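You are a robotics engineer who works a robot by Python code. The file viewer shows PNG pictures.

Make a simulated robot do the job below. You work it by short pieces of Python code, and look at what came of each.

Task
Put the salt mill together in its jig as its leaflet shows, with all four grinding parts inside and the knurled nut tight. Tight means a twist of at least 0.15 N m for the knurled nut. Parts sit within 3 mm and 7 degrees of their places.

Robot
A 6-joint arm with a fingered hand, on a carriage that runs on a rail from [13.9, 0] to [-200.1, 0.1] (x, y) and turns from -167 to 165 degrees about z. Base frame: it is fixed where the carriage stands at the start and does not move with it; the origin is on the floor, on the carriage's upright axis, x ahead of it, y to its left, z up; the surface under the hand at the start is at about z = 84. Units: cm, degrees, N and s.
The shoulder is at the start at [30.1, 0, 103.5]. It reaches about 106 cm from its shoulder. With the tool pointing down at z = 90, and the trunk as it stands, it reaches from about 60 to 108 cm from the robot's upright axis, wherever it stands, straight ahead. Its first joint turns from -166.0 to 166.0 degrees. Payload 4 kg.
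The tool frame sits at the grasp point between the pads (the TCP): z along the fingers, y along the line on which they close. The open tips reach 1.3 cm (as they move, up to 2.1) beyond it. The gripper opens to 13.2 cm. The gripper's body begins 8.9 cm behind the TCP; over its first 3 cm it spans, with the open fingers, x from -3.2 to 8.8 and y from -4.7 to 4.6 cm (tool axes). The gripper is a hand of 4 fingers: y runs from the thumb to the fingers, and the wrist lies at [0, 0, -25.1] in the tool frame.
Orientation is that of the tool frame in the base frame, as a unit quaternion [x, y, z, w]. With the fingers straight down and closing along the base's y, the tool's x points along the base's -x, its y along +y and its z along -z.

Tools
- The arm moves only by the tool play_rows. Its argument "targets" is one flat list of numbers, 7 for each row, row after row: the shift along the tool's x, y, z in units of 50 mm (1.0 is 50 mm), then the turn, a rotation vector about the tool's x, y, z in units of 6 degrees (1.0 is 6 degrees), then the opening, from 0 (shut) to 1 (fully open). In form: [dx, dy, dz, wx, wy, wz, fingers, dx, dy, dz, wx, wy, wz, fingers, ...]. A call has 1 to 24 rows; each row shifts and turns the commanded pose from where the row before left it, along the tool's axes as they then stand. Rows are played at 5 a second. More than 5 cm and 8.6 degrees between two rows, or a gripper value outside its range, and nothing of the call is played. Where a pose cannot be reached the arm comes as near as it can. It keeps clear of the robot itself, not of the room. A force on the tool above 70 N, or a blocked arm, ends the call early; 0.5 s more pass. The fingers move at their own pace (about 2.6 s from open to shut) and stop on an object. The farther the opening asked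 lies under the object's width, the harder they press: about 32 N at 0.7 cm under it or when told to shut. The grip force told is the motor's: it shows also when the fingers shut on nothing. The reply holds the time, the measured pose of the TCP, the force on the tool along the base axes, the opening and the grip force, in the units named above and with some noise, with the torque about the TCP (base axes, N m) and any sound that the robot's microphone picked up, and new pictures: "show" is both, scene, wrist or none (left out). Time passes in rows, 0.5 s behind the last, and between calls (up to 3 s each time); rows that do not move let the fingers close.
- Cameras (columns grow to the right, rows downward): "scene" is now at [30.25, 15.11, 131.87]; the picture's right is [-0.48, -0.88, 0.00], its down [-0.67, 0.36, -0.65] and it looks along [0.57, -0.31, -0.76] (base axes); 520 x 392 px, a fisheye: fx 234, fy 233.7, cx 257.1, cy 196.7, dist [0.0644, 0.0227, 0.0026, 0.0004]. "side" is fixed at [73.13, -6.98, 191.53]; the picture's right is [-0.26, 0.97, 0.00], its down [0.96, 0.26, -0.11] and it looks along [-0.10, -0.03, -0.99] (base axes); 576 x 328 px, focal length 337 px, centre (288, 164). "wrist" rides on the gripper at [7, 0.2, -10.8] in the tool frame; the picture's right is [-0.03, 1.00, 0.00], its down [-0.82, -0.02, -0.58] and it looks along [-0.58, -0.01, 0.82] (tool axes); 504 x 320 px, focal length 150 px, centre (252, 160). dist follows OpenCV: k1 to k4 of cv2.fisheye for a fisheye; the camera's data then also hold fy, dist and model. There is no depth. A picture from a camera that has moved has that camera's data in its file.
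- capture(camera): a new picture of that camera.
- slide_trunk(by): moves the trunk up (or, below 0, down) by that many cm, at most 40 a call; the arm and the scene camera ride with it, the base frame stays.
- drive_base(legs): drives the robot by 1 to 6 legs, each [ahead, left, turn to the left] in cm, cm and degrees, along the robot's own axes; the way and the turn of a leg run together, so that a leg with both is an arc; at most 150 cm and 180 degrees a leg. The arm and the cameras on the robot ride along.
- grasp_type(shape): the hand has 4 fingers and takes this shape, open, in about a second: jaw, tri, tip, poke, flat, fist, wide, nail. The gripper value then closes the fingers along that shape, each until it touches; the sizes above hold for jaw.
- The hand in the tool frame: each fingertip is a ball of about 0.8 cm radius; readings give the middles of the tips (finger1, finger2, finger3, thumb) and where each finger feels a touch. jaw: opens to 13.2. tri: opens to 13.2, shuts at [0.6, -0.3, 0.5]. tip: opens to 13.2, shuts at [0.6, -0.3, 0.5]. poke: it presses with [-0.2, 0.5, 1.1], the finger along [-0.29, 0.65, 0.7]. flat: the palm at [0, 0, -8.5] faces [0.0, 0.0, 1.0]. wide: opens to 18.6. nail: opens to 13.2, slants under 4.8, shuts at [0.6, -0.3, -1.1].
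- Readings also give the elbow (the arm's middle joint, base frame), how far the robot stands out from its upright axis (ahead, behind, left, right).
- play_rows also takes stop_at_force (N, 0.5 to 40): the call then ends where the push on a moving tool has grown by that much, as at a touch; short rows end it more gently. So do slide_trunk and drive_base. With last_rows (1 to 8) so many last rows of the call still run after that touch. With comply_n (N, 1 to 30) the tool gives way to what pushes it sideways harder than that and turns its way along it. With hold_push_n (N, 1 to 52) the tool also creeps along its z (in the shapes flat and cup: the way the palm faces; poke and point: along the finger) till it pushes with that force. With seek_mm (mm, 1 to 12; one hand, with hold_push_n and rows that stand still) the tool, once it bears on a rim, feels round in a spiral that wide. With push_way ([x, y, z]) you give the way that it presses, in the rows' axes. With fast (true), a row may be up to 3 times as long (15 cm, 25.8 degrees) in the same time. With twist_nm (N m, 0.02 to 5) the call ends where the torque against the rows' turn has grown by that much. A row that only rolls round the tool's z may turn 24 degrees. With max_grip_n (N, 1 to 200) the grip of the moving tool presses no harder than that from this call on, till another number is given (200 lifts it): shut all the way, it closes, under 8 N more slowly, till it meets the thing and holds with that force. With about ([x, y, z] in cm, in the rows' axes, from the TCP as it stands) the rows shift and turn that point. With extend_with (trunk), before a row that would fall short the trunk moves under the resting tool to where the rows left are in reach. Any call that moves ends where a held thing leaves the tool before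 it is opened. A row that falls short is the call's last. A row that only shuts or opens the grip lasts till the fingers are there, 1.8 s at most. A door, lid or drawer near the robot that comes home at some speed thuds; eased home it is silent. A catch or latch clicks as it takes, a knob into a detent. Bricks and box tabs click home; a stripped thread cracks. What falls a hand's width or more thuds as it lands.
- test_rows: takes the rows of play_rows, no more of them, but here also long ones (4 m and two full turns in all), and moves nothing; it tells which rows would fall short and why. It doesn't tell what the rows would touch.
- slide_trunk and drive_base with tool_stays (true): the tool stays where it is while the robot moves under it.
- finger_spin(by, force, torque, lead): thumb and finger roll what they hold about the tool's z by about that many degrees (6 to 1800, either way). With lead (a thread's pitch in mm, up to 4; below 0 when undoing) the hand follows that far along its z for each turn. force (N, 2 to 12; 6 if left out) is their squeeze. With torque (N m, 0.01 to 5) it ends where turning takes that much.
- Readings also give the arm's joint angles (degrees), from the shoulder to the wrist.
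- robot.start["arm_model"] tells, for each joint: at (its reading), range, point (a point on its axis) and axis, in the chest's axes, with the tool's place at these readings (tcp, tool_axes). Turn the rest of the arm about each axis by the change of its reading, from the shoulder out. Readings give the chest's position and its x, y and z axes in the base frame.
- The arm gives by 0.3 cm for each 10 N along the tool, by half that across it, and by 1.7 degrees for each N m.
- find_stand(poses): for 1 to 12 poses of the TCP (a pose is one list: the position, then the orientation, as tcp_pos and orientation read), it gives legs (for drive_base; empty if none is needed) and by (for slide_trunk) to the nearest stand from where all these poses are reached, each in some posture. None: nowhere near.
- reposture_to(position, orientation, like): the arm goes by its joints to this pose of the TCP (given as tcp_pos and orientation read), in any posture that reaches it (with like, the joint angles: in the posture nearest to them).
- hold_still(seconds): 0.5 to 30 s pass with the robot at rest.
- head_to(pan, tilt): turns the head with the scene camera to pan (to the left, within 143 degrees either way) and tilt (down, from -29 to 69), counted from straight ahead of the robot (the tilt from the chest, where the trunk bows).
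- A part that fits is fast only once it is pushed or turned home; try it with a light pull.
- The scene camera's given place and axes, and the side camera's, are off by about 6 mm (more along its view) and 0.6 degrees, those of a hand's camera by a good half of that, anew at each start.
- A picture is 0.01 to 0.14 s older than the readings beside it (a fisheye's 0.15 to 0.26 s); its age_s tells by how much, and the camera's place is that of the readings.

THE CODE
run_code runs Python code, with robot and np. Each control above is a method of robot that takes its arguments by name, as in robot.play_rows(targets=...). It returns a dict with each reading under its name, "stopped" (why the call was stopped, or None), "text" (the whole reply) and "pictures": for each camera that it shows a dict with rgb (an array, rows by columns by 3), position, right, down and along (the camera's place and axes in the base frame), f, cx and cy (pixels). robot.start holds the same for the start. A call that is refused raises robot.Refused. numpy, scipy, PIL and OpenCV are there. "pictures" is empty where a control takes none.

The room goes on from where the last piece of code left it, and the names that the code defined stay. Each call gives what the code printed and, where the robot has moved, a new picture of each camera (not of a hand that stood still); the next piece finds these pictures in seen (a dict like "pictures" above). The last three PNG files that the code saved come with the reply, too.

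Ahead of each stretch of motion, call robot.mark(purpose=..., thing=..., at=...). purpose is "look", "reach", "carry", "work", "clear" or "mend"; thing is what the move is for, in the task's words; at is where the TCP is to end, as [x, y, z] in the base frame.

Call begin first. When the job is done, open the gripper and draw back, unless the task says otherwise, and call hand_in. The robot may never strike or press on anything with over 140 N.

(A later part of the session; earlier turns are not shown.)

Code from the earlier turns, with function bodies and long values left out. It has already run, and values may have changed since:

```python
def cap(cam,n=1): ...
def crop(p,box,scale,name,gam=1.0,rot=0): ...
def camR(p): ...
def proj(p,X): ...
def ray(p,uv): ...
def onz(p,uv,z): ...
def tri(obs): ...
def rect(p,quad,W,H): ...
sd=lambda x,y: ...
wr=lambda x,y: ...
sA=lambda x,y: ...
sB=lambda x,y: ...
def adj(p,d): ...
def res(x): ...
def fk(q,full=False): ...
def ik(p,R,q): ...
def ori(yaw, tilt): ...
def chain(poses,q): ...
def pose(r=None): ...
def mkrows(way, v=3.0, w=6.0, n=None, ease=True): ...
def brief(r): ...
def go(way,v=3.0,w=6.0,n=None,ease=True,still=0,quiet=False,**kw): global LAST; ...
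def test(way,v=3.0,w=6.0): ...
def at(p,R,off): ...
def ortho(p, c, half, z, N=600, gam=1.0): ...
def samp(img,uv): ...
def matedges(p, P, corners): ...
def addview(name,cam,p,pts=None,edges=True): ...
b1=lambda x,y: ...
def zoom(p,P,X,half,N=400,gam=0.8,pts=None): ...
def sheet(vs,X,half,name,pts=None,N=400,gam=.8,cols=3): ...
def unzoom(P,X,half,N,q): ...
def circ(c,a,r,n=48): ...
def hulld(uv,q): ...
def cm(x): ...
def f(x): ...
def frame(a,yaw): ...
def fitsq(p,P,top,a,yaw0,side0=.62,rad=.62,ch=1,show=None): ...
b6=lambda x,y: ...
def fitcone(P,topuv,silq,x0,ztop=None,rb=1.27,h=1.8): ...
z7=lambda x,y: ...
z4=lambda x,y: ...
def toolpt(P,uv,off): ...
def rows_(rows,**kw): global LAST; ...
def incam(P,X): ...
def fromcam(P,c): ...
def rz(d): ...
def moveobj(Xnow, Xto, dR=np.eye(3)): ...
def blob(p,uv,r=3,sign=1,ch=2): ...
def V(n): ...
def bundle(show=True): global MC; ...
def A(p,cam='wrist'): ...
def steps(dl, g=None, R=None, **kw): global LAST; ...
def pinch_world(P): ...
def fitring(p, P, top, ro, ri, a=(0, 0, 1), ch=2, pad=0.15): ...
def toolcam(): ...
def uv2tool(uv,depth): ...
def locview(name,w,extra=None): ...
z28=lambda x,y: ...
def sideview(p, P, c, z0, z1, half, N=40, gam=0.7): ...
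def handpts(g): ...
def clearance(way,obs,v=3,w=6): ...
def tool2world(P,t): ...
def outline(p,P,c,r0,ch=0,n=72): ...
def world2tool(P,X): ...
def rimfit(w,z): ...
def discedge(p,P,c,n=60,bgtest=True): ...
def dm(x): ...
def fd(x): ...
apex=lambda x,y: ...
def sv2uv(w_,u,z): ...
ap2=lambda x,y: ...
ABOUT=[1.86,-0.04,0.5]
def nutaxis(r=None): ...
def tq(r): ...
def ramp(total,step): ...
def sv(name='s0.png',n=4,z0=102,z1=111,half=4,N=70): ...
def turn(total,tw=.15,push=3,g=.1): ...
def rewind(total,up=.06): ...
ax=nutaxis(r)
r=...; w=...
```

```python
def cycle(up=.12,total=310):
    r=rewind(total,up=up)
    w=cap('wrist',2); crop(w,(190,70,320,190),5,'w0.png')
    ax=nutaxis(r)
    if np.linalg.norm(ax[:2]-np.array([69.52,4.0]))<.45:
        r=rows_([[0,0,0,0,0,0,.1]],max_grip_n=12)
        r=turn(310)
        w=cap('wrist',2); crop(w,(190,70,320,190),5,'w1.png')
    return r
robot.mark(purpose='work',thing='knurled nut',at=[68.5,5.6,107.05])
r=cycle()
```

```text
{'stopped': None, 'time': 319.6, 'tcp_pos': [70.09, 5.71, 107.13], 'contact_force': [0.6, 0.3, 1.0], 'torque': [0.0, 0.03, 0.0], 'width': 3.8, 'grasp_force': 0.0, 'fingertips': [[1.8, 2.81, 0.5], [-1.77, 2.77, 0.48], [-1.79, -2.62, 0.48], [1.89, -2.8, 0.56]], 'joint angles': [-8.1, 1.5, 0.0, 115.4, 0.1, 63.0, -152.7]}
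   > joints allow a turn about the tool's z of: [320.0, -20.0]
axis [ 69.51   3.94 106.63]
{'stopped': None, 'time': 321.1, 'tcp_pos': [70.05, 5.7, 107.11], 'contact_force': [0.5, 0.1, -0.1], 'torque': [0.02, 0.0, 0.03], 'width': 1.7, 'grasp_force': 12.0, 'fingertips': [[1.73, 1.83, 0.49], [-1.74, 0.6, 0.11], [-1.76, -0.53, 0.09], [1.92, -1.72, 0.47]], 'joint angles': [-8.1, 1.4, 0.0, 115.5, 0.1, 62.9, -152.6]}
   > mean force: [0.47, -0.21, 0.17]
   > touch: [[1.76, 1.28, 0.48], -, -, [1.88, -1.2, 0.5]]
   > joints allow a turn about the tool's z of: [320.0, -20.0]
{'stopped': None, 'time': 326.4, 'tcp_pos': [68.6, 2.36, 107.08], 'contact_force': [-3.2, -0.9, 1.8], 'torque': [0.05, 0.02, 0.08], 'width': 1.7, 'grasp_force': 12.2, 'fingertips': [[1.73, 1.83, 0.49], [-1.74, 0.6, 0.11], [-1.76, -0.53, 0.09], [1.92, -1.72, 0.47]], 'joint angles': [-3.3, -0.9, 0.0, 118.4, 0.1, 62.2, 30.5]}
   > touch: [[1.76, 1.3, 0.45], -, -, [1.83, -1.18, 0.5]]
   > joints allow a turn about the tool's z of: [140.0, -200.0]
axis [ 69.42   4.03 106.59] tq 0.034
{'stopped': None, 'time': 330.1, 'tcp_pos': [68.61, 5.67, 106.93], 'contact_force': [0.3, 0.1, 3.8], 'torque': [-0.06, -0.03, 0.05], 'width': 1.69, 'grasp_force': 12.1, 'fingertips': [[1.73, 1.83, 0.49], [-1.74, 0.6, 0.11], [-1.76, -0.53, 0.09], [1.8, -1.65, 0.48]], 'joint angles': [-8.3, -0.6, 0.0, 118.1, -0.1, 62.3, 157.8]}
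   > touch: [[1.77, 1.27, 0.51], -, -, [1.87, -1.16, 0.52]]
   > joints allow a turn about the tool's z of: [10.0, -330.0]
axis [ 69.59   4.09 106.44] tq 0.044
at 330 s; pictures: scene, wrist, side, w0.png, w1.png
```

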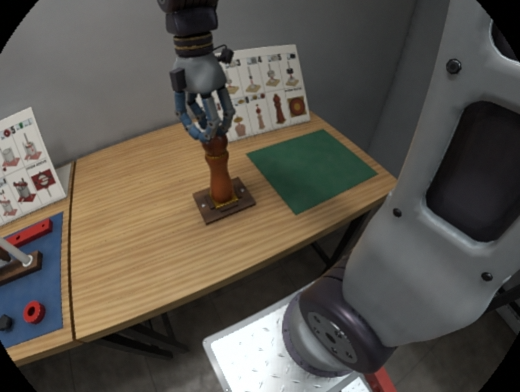

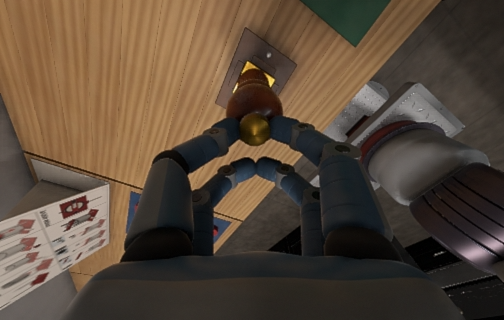

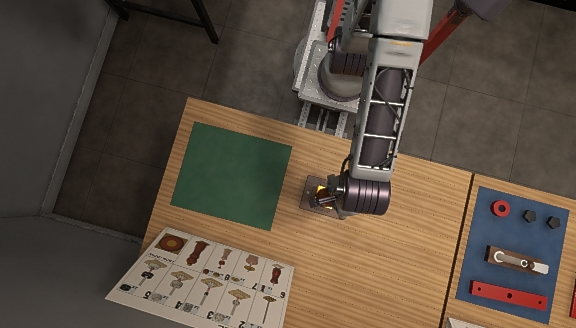

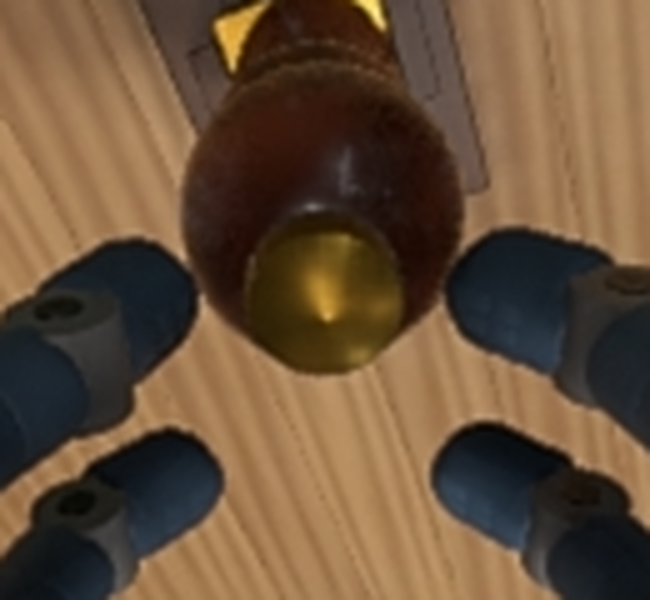

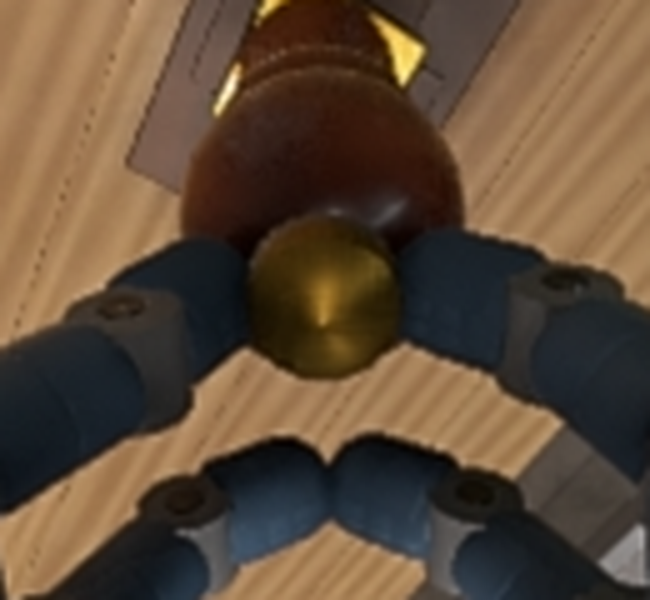

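```python
robot.mark(purpose='work',thing='knurled nut',at=[68.5,5.6,106.9])
r=cycle(up=.14)
```

```text
{'stopped': None, 'time': 336.0, 'tcp_pos': [70.19, 5.75, 107.03], 'contact_force': [-0.6, -0.7, -0.5], 'torque': [0.01, -0.01, 0.02], 'width': 3.88, 'grasp_force': 0.0, 'fingertips': [[1.78, 2.82, 0.58], [-1.82, 2.83, 0.49], [-1.81, -2.63, 0.53], [1.85, -2.73, 0.48]], 'joint angles': [-8.2, 1.6, 0.0, 115.5, 0.1, 63.0, -152.8]}
   > joints allow a turn about the tool's z of: [320.0, -20.0]
axis [ 69.62   3.98 106.52]
{'stopped': None, 'time': 337.4, 'tcp_pos': [70.21, 5.75, 107.01], 'contact_force': [0.0, 0.0, 0.6], 'torque': [-0.01, -0.01, -0.03], 'width': 1.69, 'grasp_force': 11.9, 'fingertips': [[1.84, 1.79, 0.44], [-1.82, 0.61, 0.11], [-1.77, -0.66, 0.03], [1.72, -1.75, 0.52]], 'joint angles': [-8.1, 1.6, 0.0, 115.5, 0.1, 62.9, -152.6]}
   > mean force: [0.35, 0.15, 0.19]
   > touch: [[2.06, 1.34, 0.47], -, -, [1.8, -1.26, 0.52]]
   > joints allow a turn about the tool's z of: [320.0, -20.0]
{'stopped': 'stopped in row 12: the torque grew by the amount asked; the commanded pose is now the measured one', 'time': 341.9, 'tcp_pos': [71.37, 3.64, 107.0], 'contact_force': [0.3, -0.7, 1.3], 'torque': [0.01, 0.0, 0.04], 'width': 1.69, 'grasp_force': 12.5, 'fingertips': [[1.83, 1.76, 0.53], [-1.82, 0.61, 0.11], [-1.77, -0.66, 0.03], [1.86, -1.68, 0.58]], 'joint angles': [-5.1, 2.9, 0.0, 114.1, -0.1, 63.1, -75.4]}
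   > touch: [[1.92, 1.16, 0.45], -, -, [1.8, -1.23, 0.49]]
   > joints allow a turn about the tool's z of: [240.0, -90.0]
   > stopped in row 12: the torque grew by the amount asked; the commanded pose is now the measured one
axis [ 69.53   3.91 106.5 ] tq 0.028
at 342 s; pictures: scene, wrist, side, w0.png, w1.png
```

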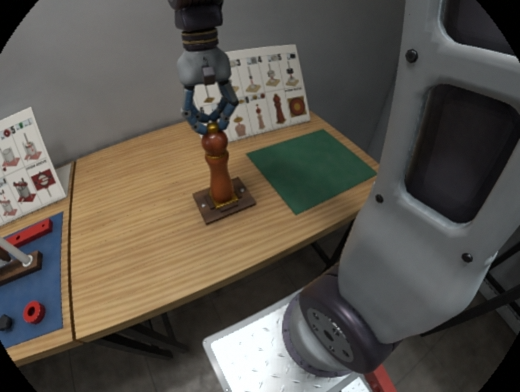

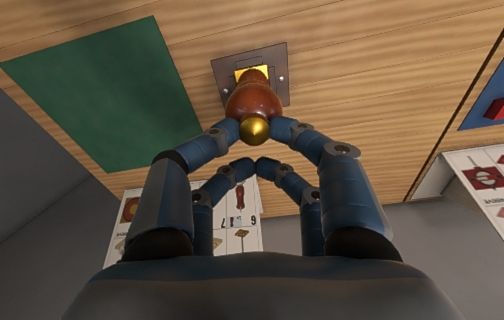

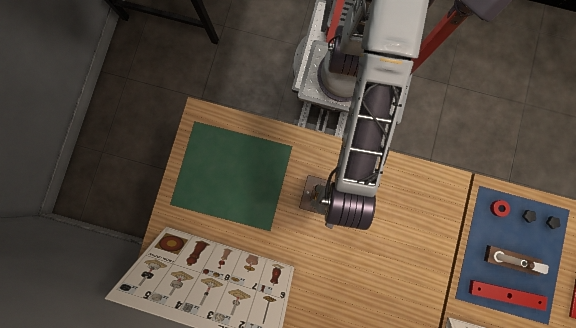

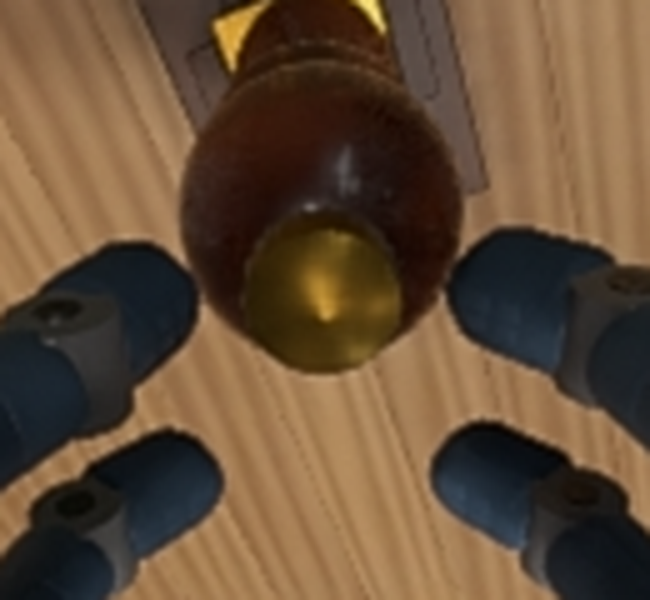

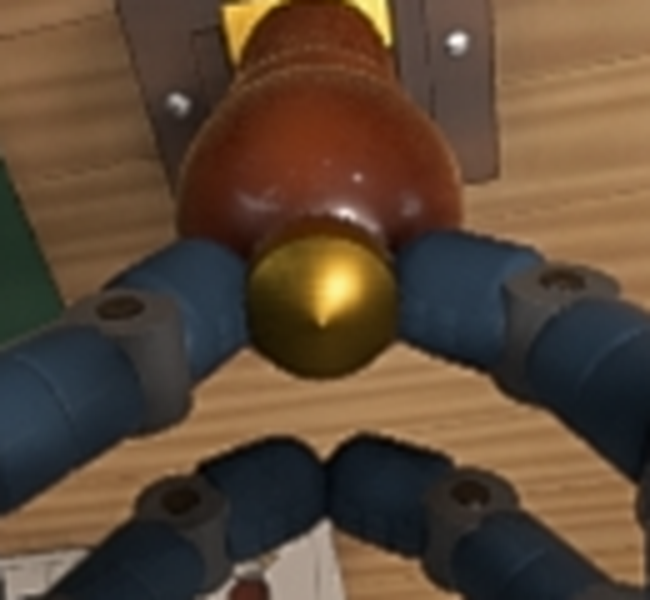

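```python
sc=sv(n=6)
sc2=sv('s1.png',n=4,z0=82,z1=110,half=7,N=28)
```

```text
at 342 s; pictures: s0.png, s1.png
```

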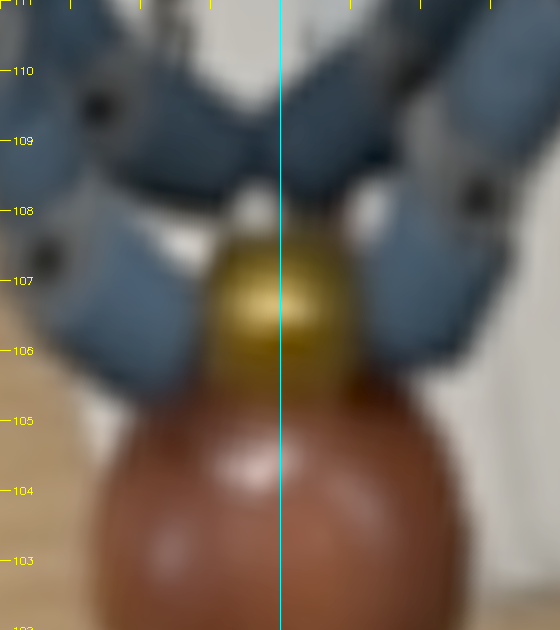

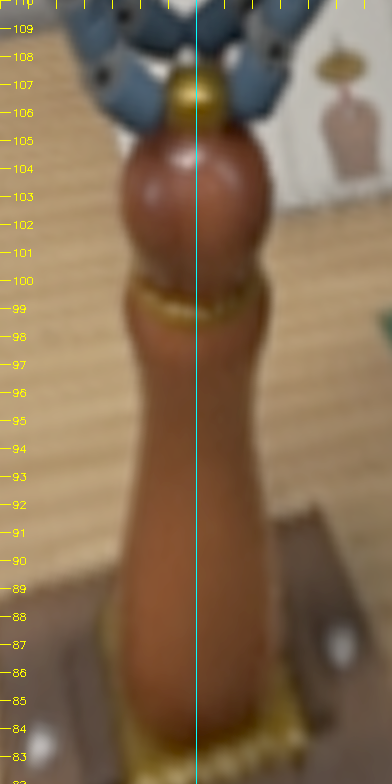

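```python
robot.mark(purpose='work',thing='knurled nut',at=[71.3,3.3,107.0])
r=rows_([[0,0,0,0,0,0,.05]]*3,max_grip_n=22); print(tq(r), r['joint angles'][-1])
r=rows_([[0,0,0,0,0,1.0/6,.05]]*24,about=ABOUT,twist_nm=.22); print(tq(r), r['joint angles'][-1]); print(r['text'])
```

```text
{'stopped': None, 'time': 343.0, 'tcp_pos': [71.37, 3.63, 106.99], 'contact_force': [0.9, -1.3, -0.6], 'torque': [0.02, -0.03, 0.01], 'width': 1.63, 'grasp_force': 22.1, 'fingertips': [[1.83, 1.76, 0.53], [-1.83, 0.46, 0.19], [-1.77, -0.52, 0.11], [1.86, -1.68, 0.58]], 'joint angles': [-5.1, 2.9, 0.0, 114.2, -0.1, 63.0, -75.4]}
   > mean force: [0.46, -1.26, 0.58]
   > touch: [[1.92, 1.17, 0.44], -, -, [1.8, -1.25, 0.49]]
   > joints allow a turn about the tool's z of: [240.0, -90.0]
-0.012 -75.4
{'stopped': None, 'time': 350.8, 'tcp_pos': [71.16, 2.95, 106.98], 'contact_force': [-0.3, -1.0, 1.9], 'torque': [0.07, 0.02, 0.13], 'width': 1.59, 'grasp_force': 21.7, 'fingertips': [[1.83, 1.76, 0.53], [-1.83, 0.46, 0.19], [-1.77, -0.52, 0.11], [1.86, -1.68, 0.58]], 'joint angles': [-4.1, 2.5, 0.0, 114.6, 0.0, 63.0, -52.9]}
   > touch: [[1.8, 1.15, 0.49], -, -, [1.95, -1.25, 0.53]]
   > joints allow a turn about the tool's z of: [220.0, -120.0]
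0.111 -52.9
time: 350.8
tcp_pos: [71.16, 2.95, 106.98]
orientation: [0.284, 0.959, -0.001, -0.001]
contact_force: [-0.3, -1.0, 1.9]
torque: [0.07, 0.02, 0.13]
width: 1.59
grasp_force: 21.7
shape: tip
fingertips: [[1.83, 1.76, 0.53], [-1.83, 0.46, 0.19], [-1.77, -0.52, 0.11], [1.86, -1.68, 0.58]]
touch: [[1.8, 1.15, 0.49], -, -, [1.95, -1.25, 0.53]]
joint angles: [-4.1, 2.5, 0.0, 114.6, 0.0, 63.0, -52.9]
elbow: [35.8, 0.33, 145.55]
joints allow a turn about the tool's z of: [220.0, -120.0]
trunk travel left (down, up): [-35.0, 27.8]
robot x, y, heading: [0.05, -0.14, -0.1]
stands out: [76.2, 223.1, 24.5, 23.8]
chest position: [30.11, 0.08, 103.43]
chest axes: [[1.0, 0.0, 0.0001], [0.0, 1.0, 0.0], [-0.0001, 0.0, 1.0]]
head pan, tilt: [-28.5, 49.2]
at 351 s; pictures: scene, wrist, side
```

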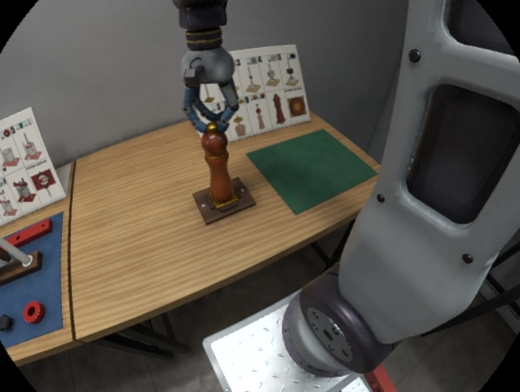

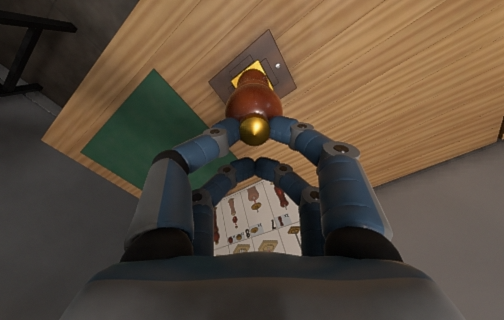

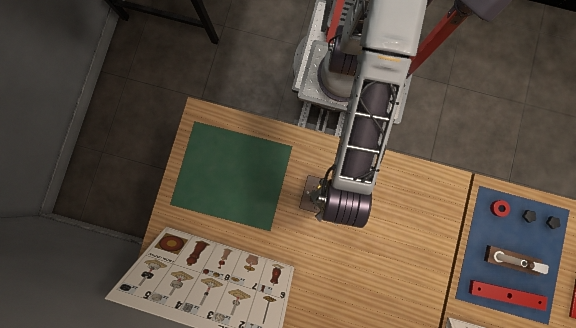

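```python
robot.mark(purpose='work',thing='knurled nut',at=[70.6,2.4,107.0])
r=rows_([[0,0,0,0,0,2.0/6,.05]]*24,about=ABOUT,twist_nm=.14); print(tq(r), r['joint angles'][-1])
w=cap('wrist',2); crop(w,(190,30,320,160),5,'w1.png')
```

```text
{'stopped': None, 'time': 357.3, 'tcp_pos': [69.74, 2.21, 106.92], 'contact_force': [-0.7, -1.7, 0.7], 'torque': [-0.02, -0.02, 0.28], 'width': 1.59, 'grasp_force': 21.8, 'fingertips': [[1.83, 1.76, 0.53], [-1.83, 0.46, 0.19], [-1.77, -0.52, 0.11], [1.86, -1.68, 0.58]], 'joint angles': [-3.2, 0.8, 0.0, 116.6, -0.1, 62.7, -5.9]}
   > touch: [[1.81, 1.25, 0.47], -, -, [1.83, -1.19, 0.53]]
   > joints allow a turn about the tool's z of: [170.0, -160.0]
0.261 -5.9
at 357 s; pictures: scene, wrist, side, w1.png
```

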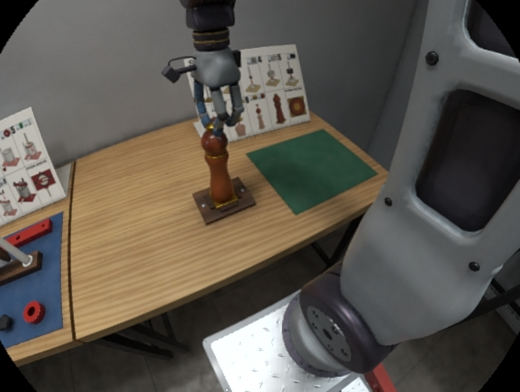

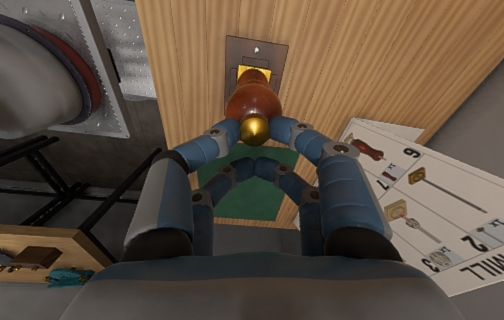

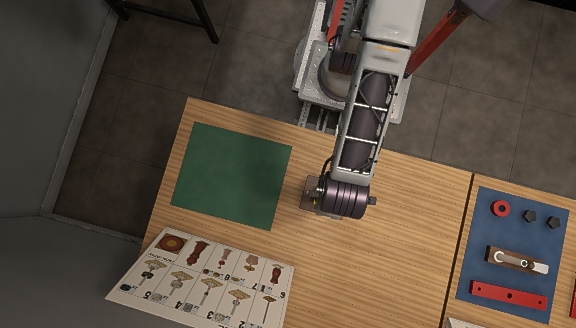

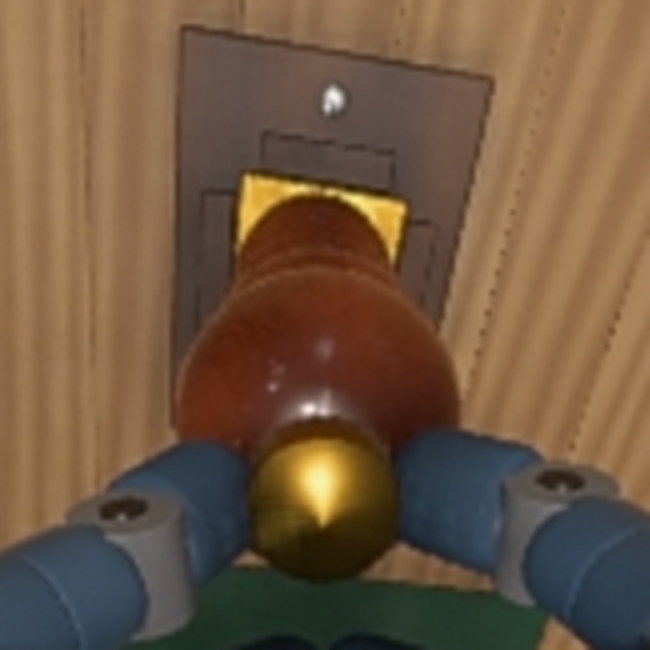

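```python
r=robot.hold_still(seconds=0.6); LAST=r; brief(r); print(tq(r))
```

```text
{'stopped': None, 'time': 357.9, 'tcp_pos': [69.74, 2.21, 106.92], 'contact_force': [-1.4, -0.7, 0.7], 'torque': [0.0, 0.0, 0.28], 'width': 1.59, 'grasp_force': 22.5, 'fingertips': [[1.83, 1.76, 0.53], [-1.83, 0.46, 0.19], [-1.77, -0.52, 0.11], [1.86, -1.68, 0.58]], 'joint angles': [-3.2, 0.8, 0.0, 116.6, -0.2, 62.7, -5.9]}
   > mean force: [-1.4, -0.88, 0.22]
   > touch: [[1.73, 1.18, 0.54], -, -, [1.98, -1.16, 0.57]]
0.251
at 358 s; pictures: scene, wrist, side
```

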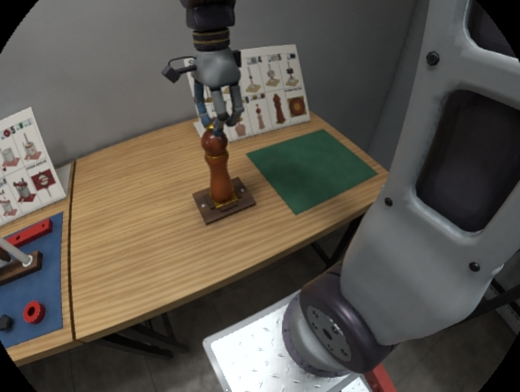

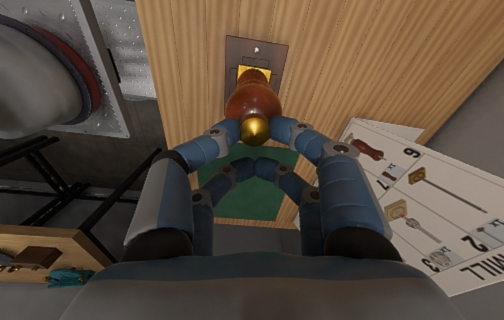

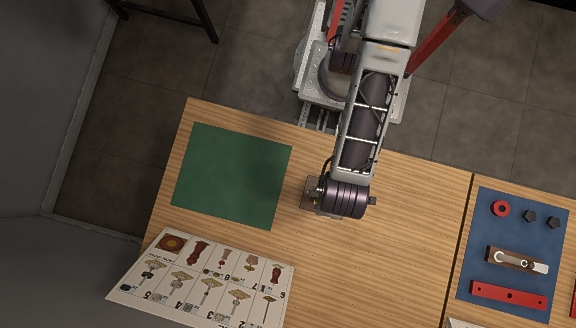

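```python
robot.mark(purpose='clear',thing='knurled nut',at=[69.74,2.21,119.0])
dz=[.3,.8,1.3,1.7,1.9,1.9,1.7,1.3,.8,.3]
gs=np.linspace(.38,.7,len(dz))
rows=[[0,0,0,0,0,0,.35]]+[[0,0,-d/5,0,0,0,g] for d,g in zip(dz,gs)]
r=rows_(rows)
sc=sv('s0.png',n=6,z0=97,z1=110,half=5,N=50)
sc2=sv('s1.png',n=4,z0=80,z1=110,half=8,N=28)
w=cap('wrist',3); crop(w,(190,20,320,150),5,'w1.png')
```

```text
{'stopped': None, 'time': 361.6, 'tcp_pos': [69.81, 2.12, 118.93], 'contact_force': [-0.1, -0.4, -0.4], 'torque': [0.01, 0.0, 0.01], 'width': 8.85, 'grasp_force': 0.1, 'fingertips': [[1.75, 5.38, 0.48], [-1.71, 5.38, 0.53], [-1.77, -5.33, 0.54], [1.8, -5.37, 0.42]], 'joint angles': [-3.2, -2.7, 0.0, 101.6, -0.1, 81.1, -5.5]}
   > joints allow a turn about the tool's z of: [170.0, -160.0]
at 362 s; pictures: scene, wrist, side, s0.png, s1.png, w1.png
```

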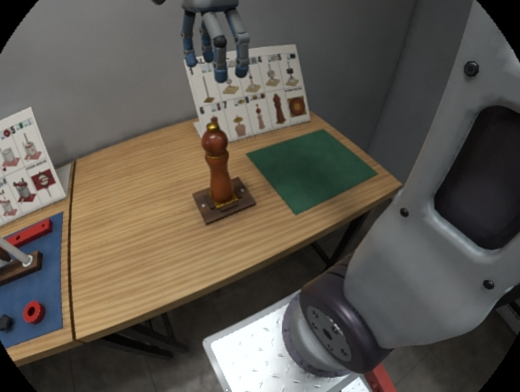

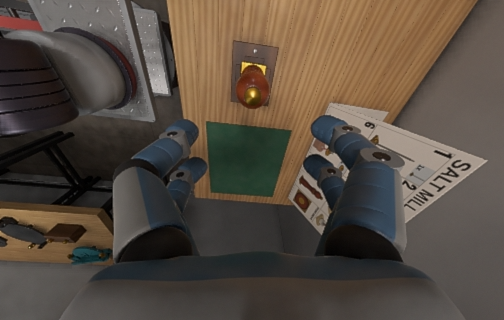

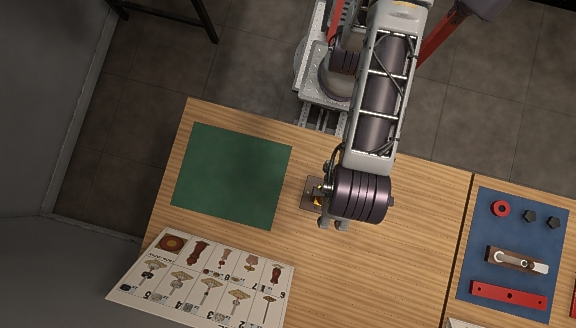

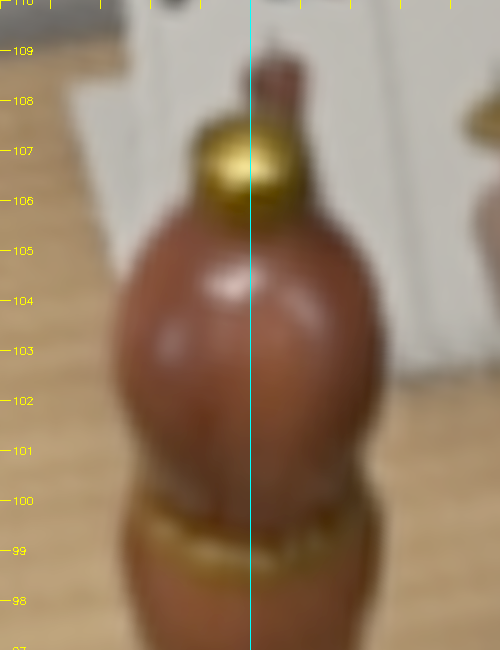

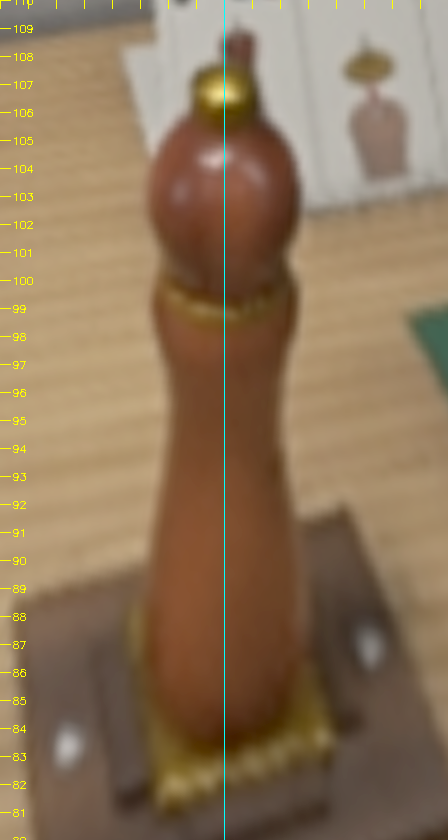

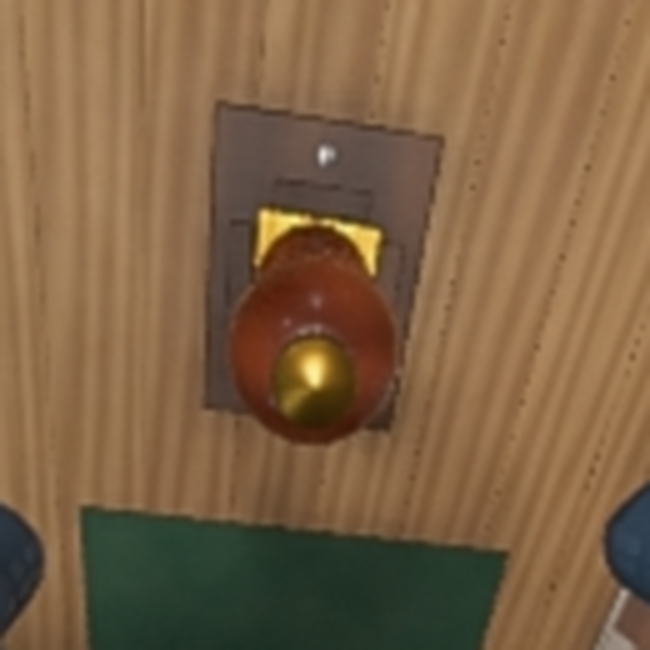

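Request:
hand_in()

```text
Handed in.
```

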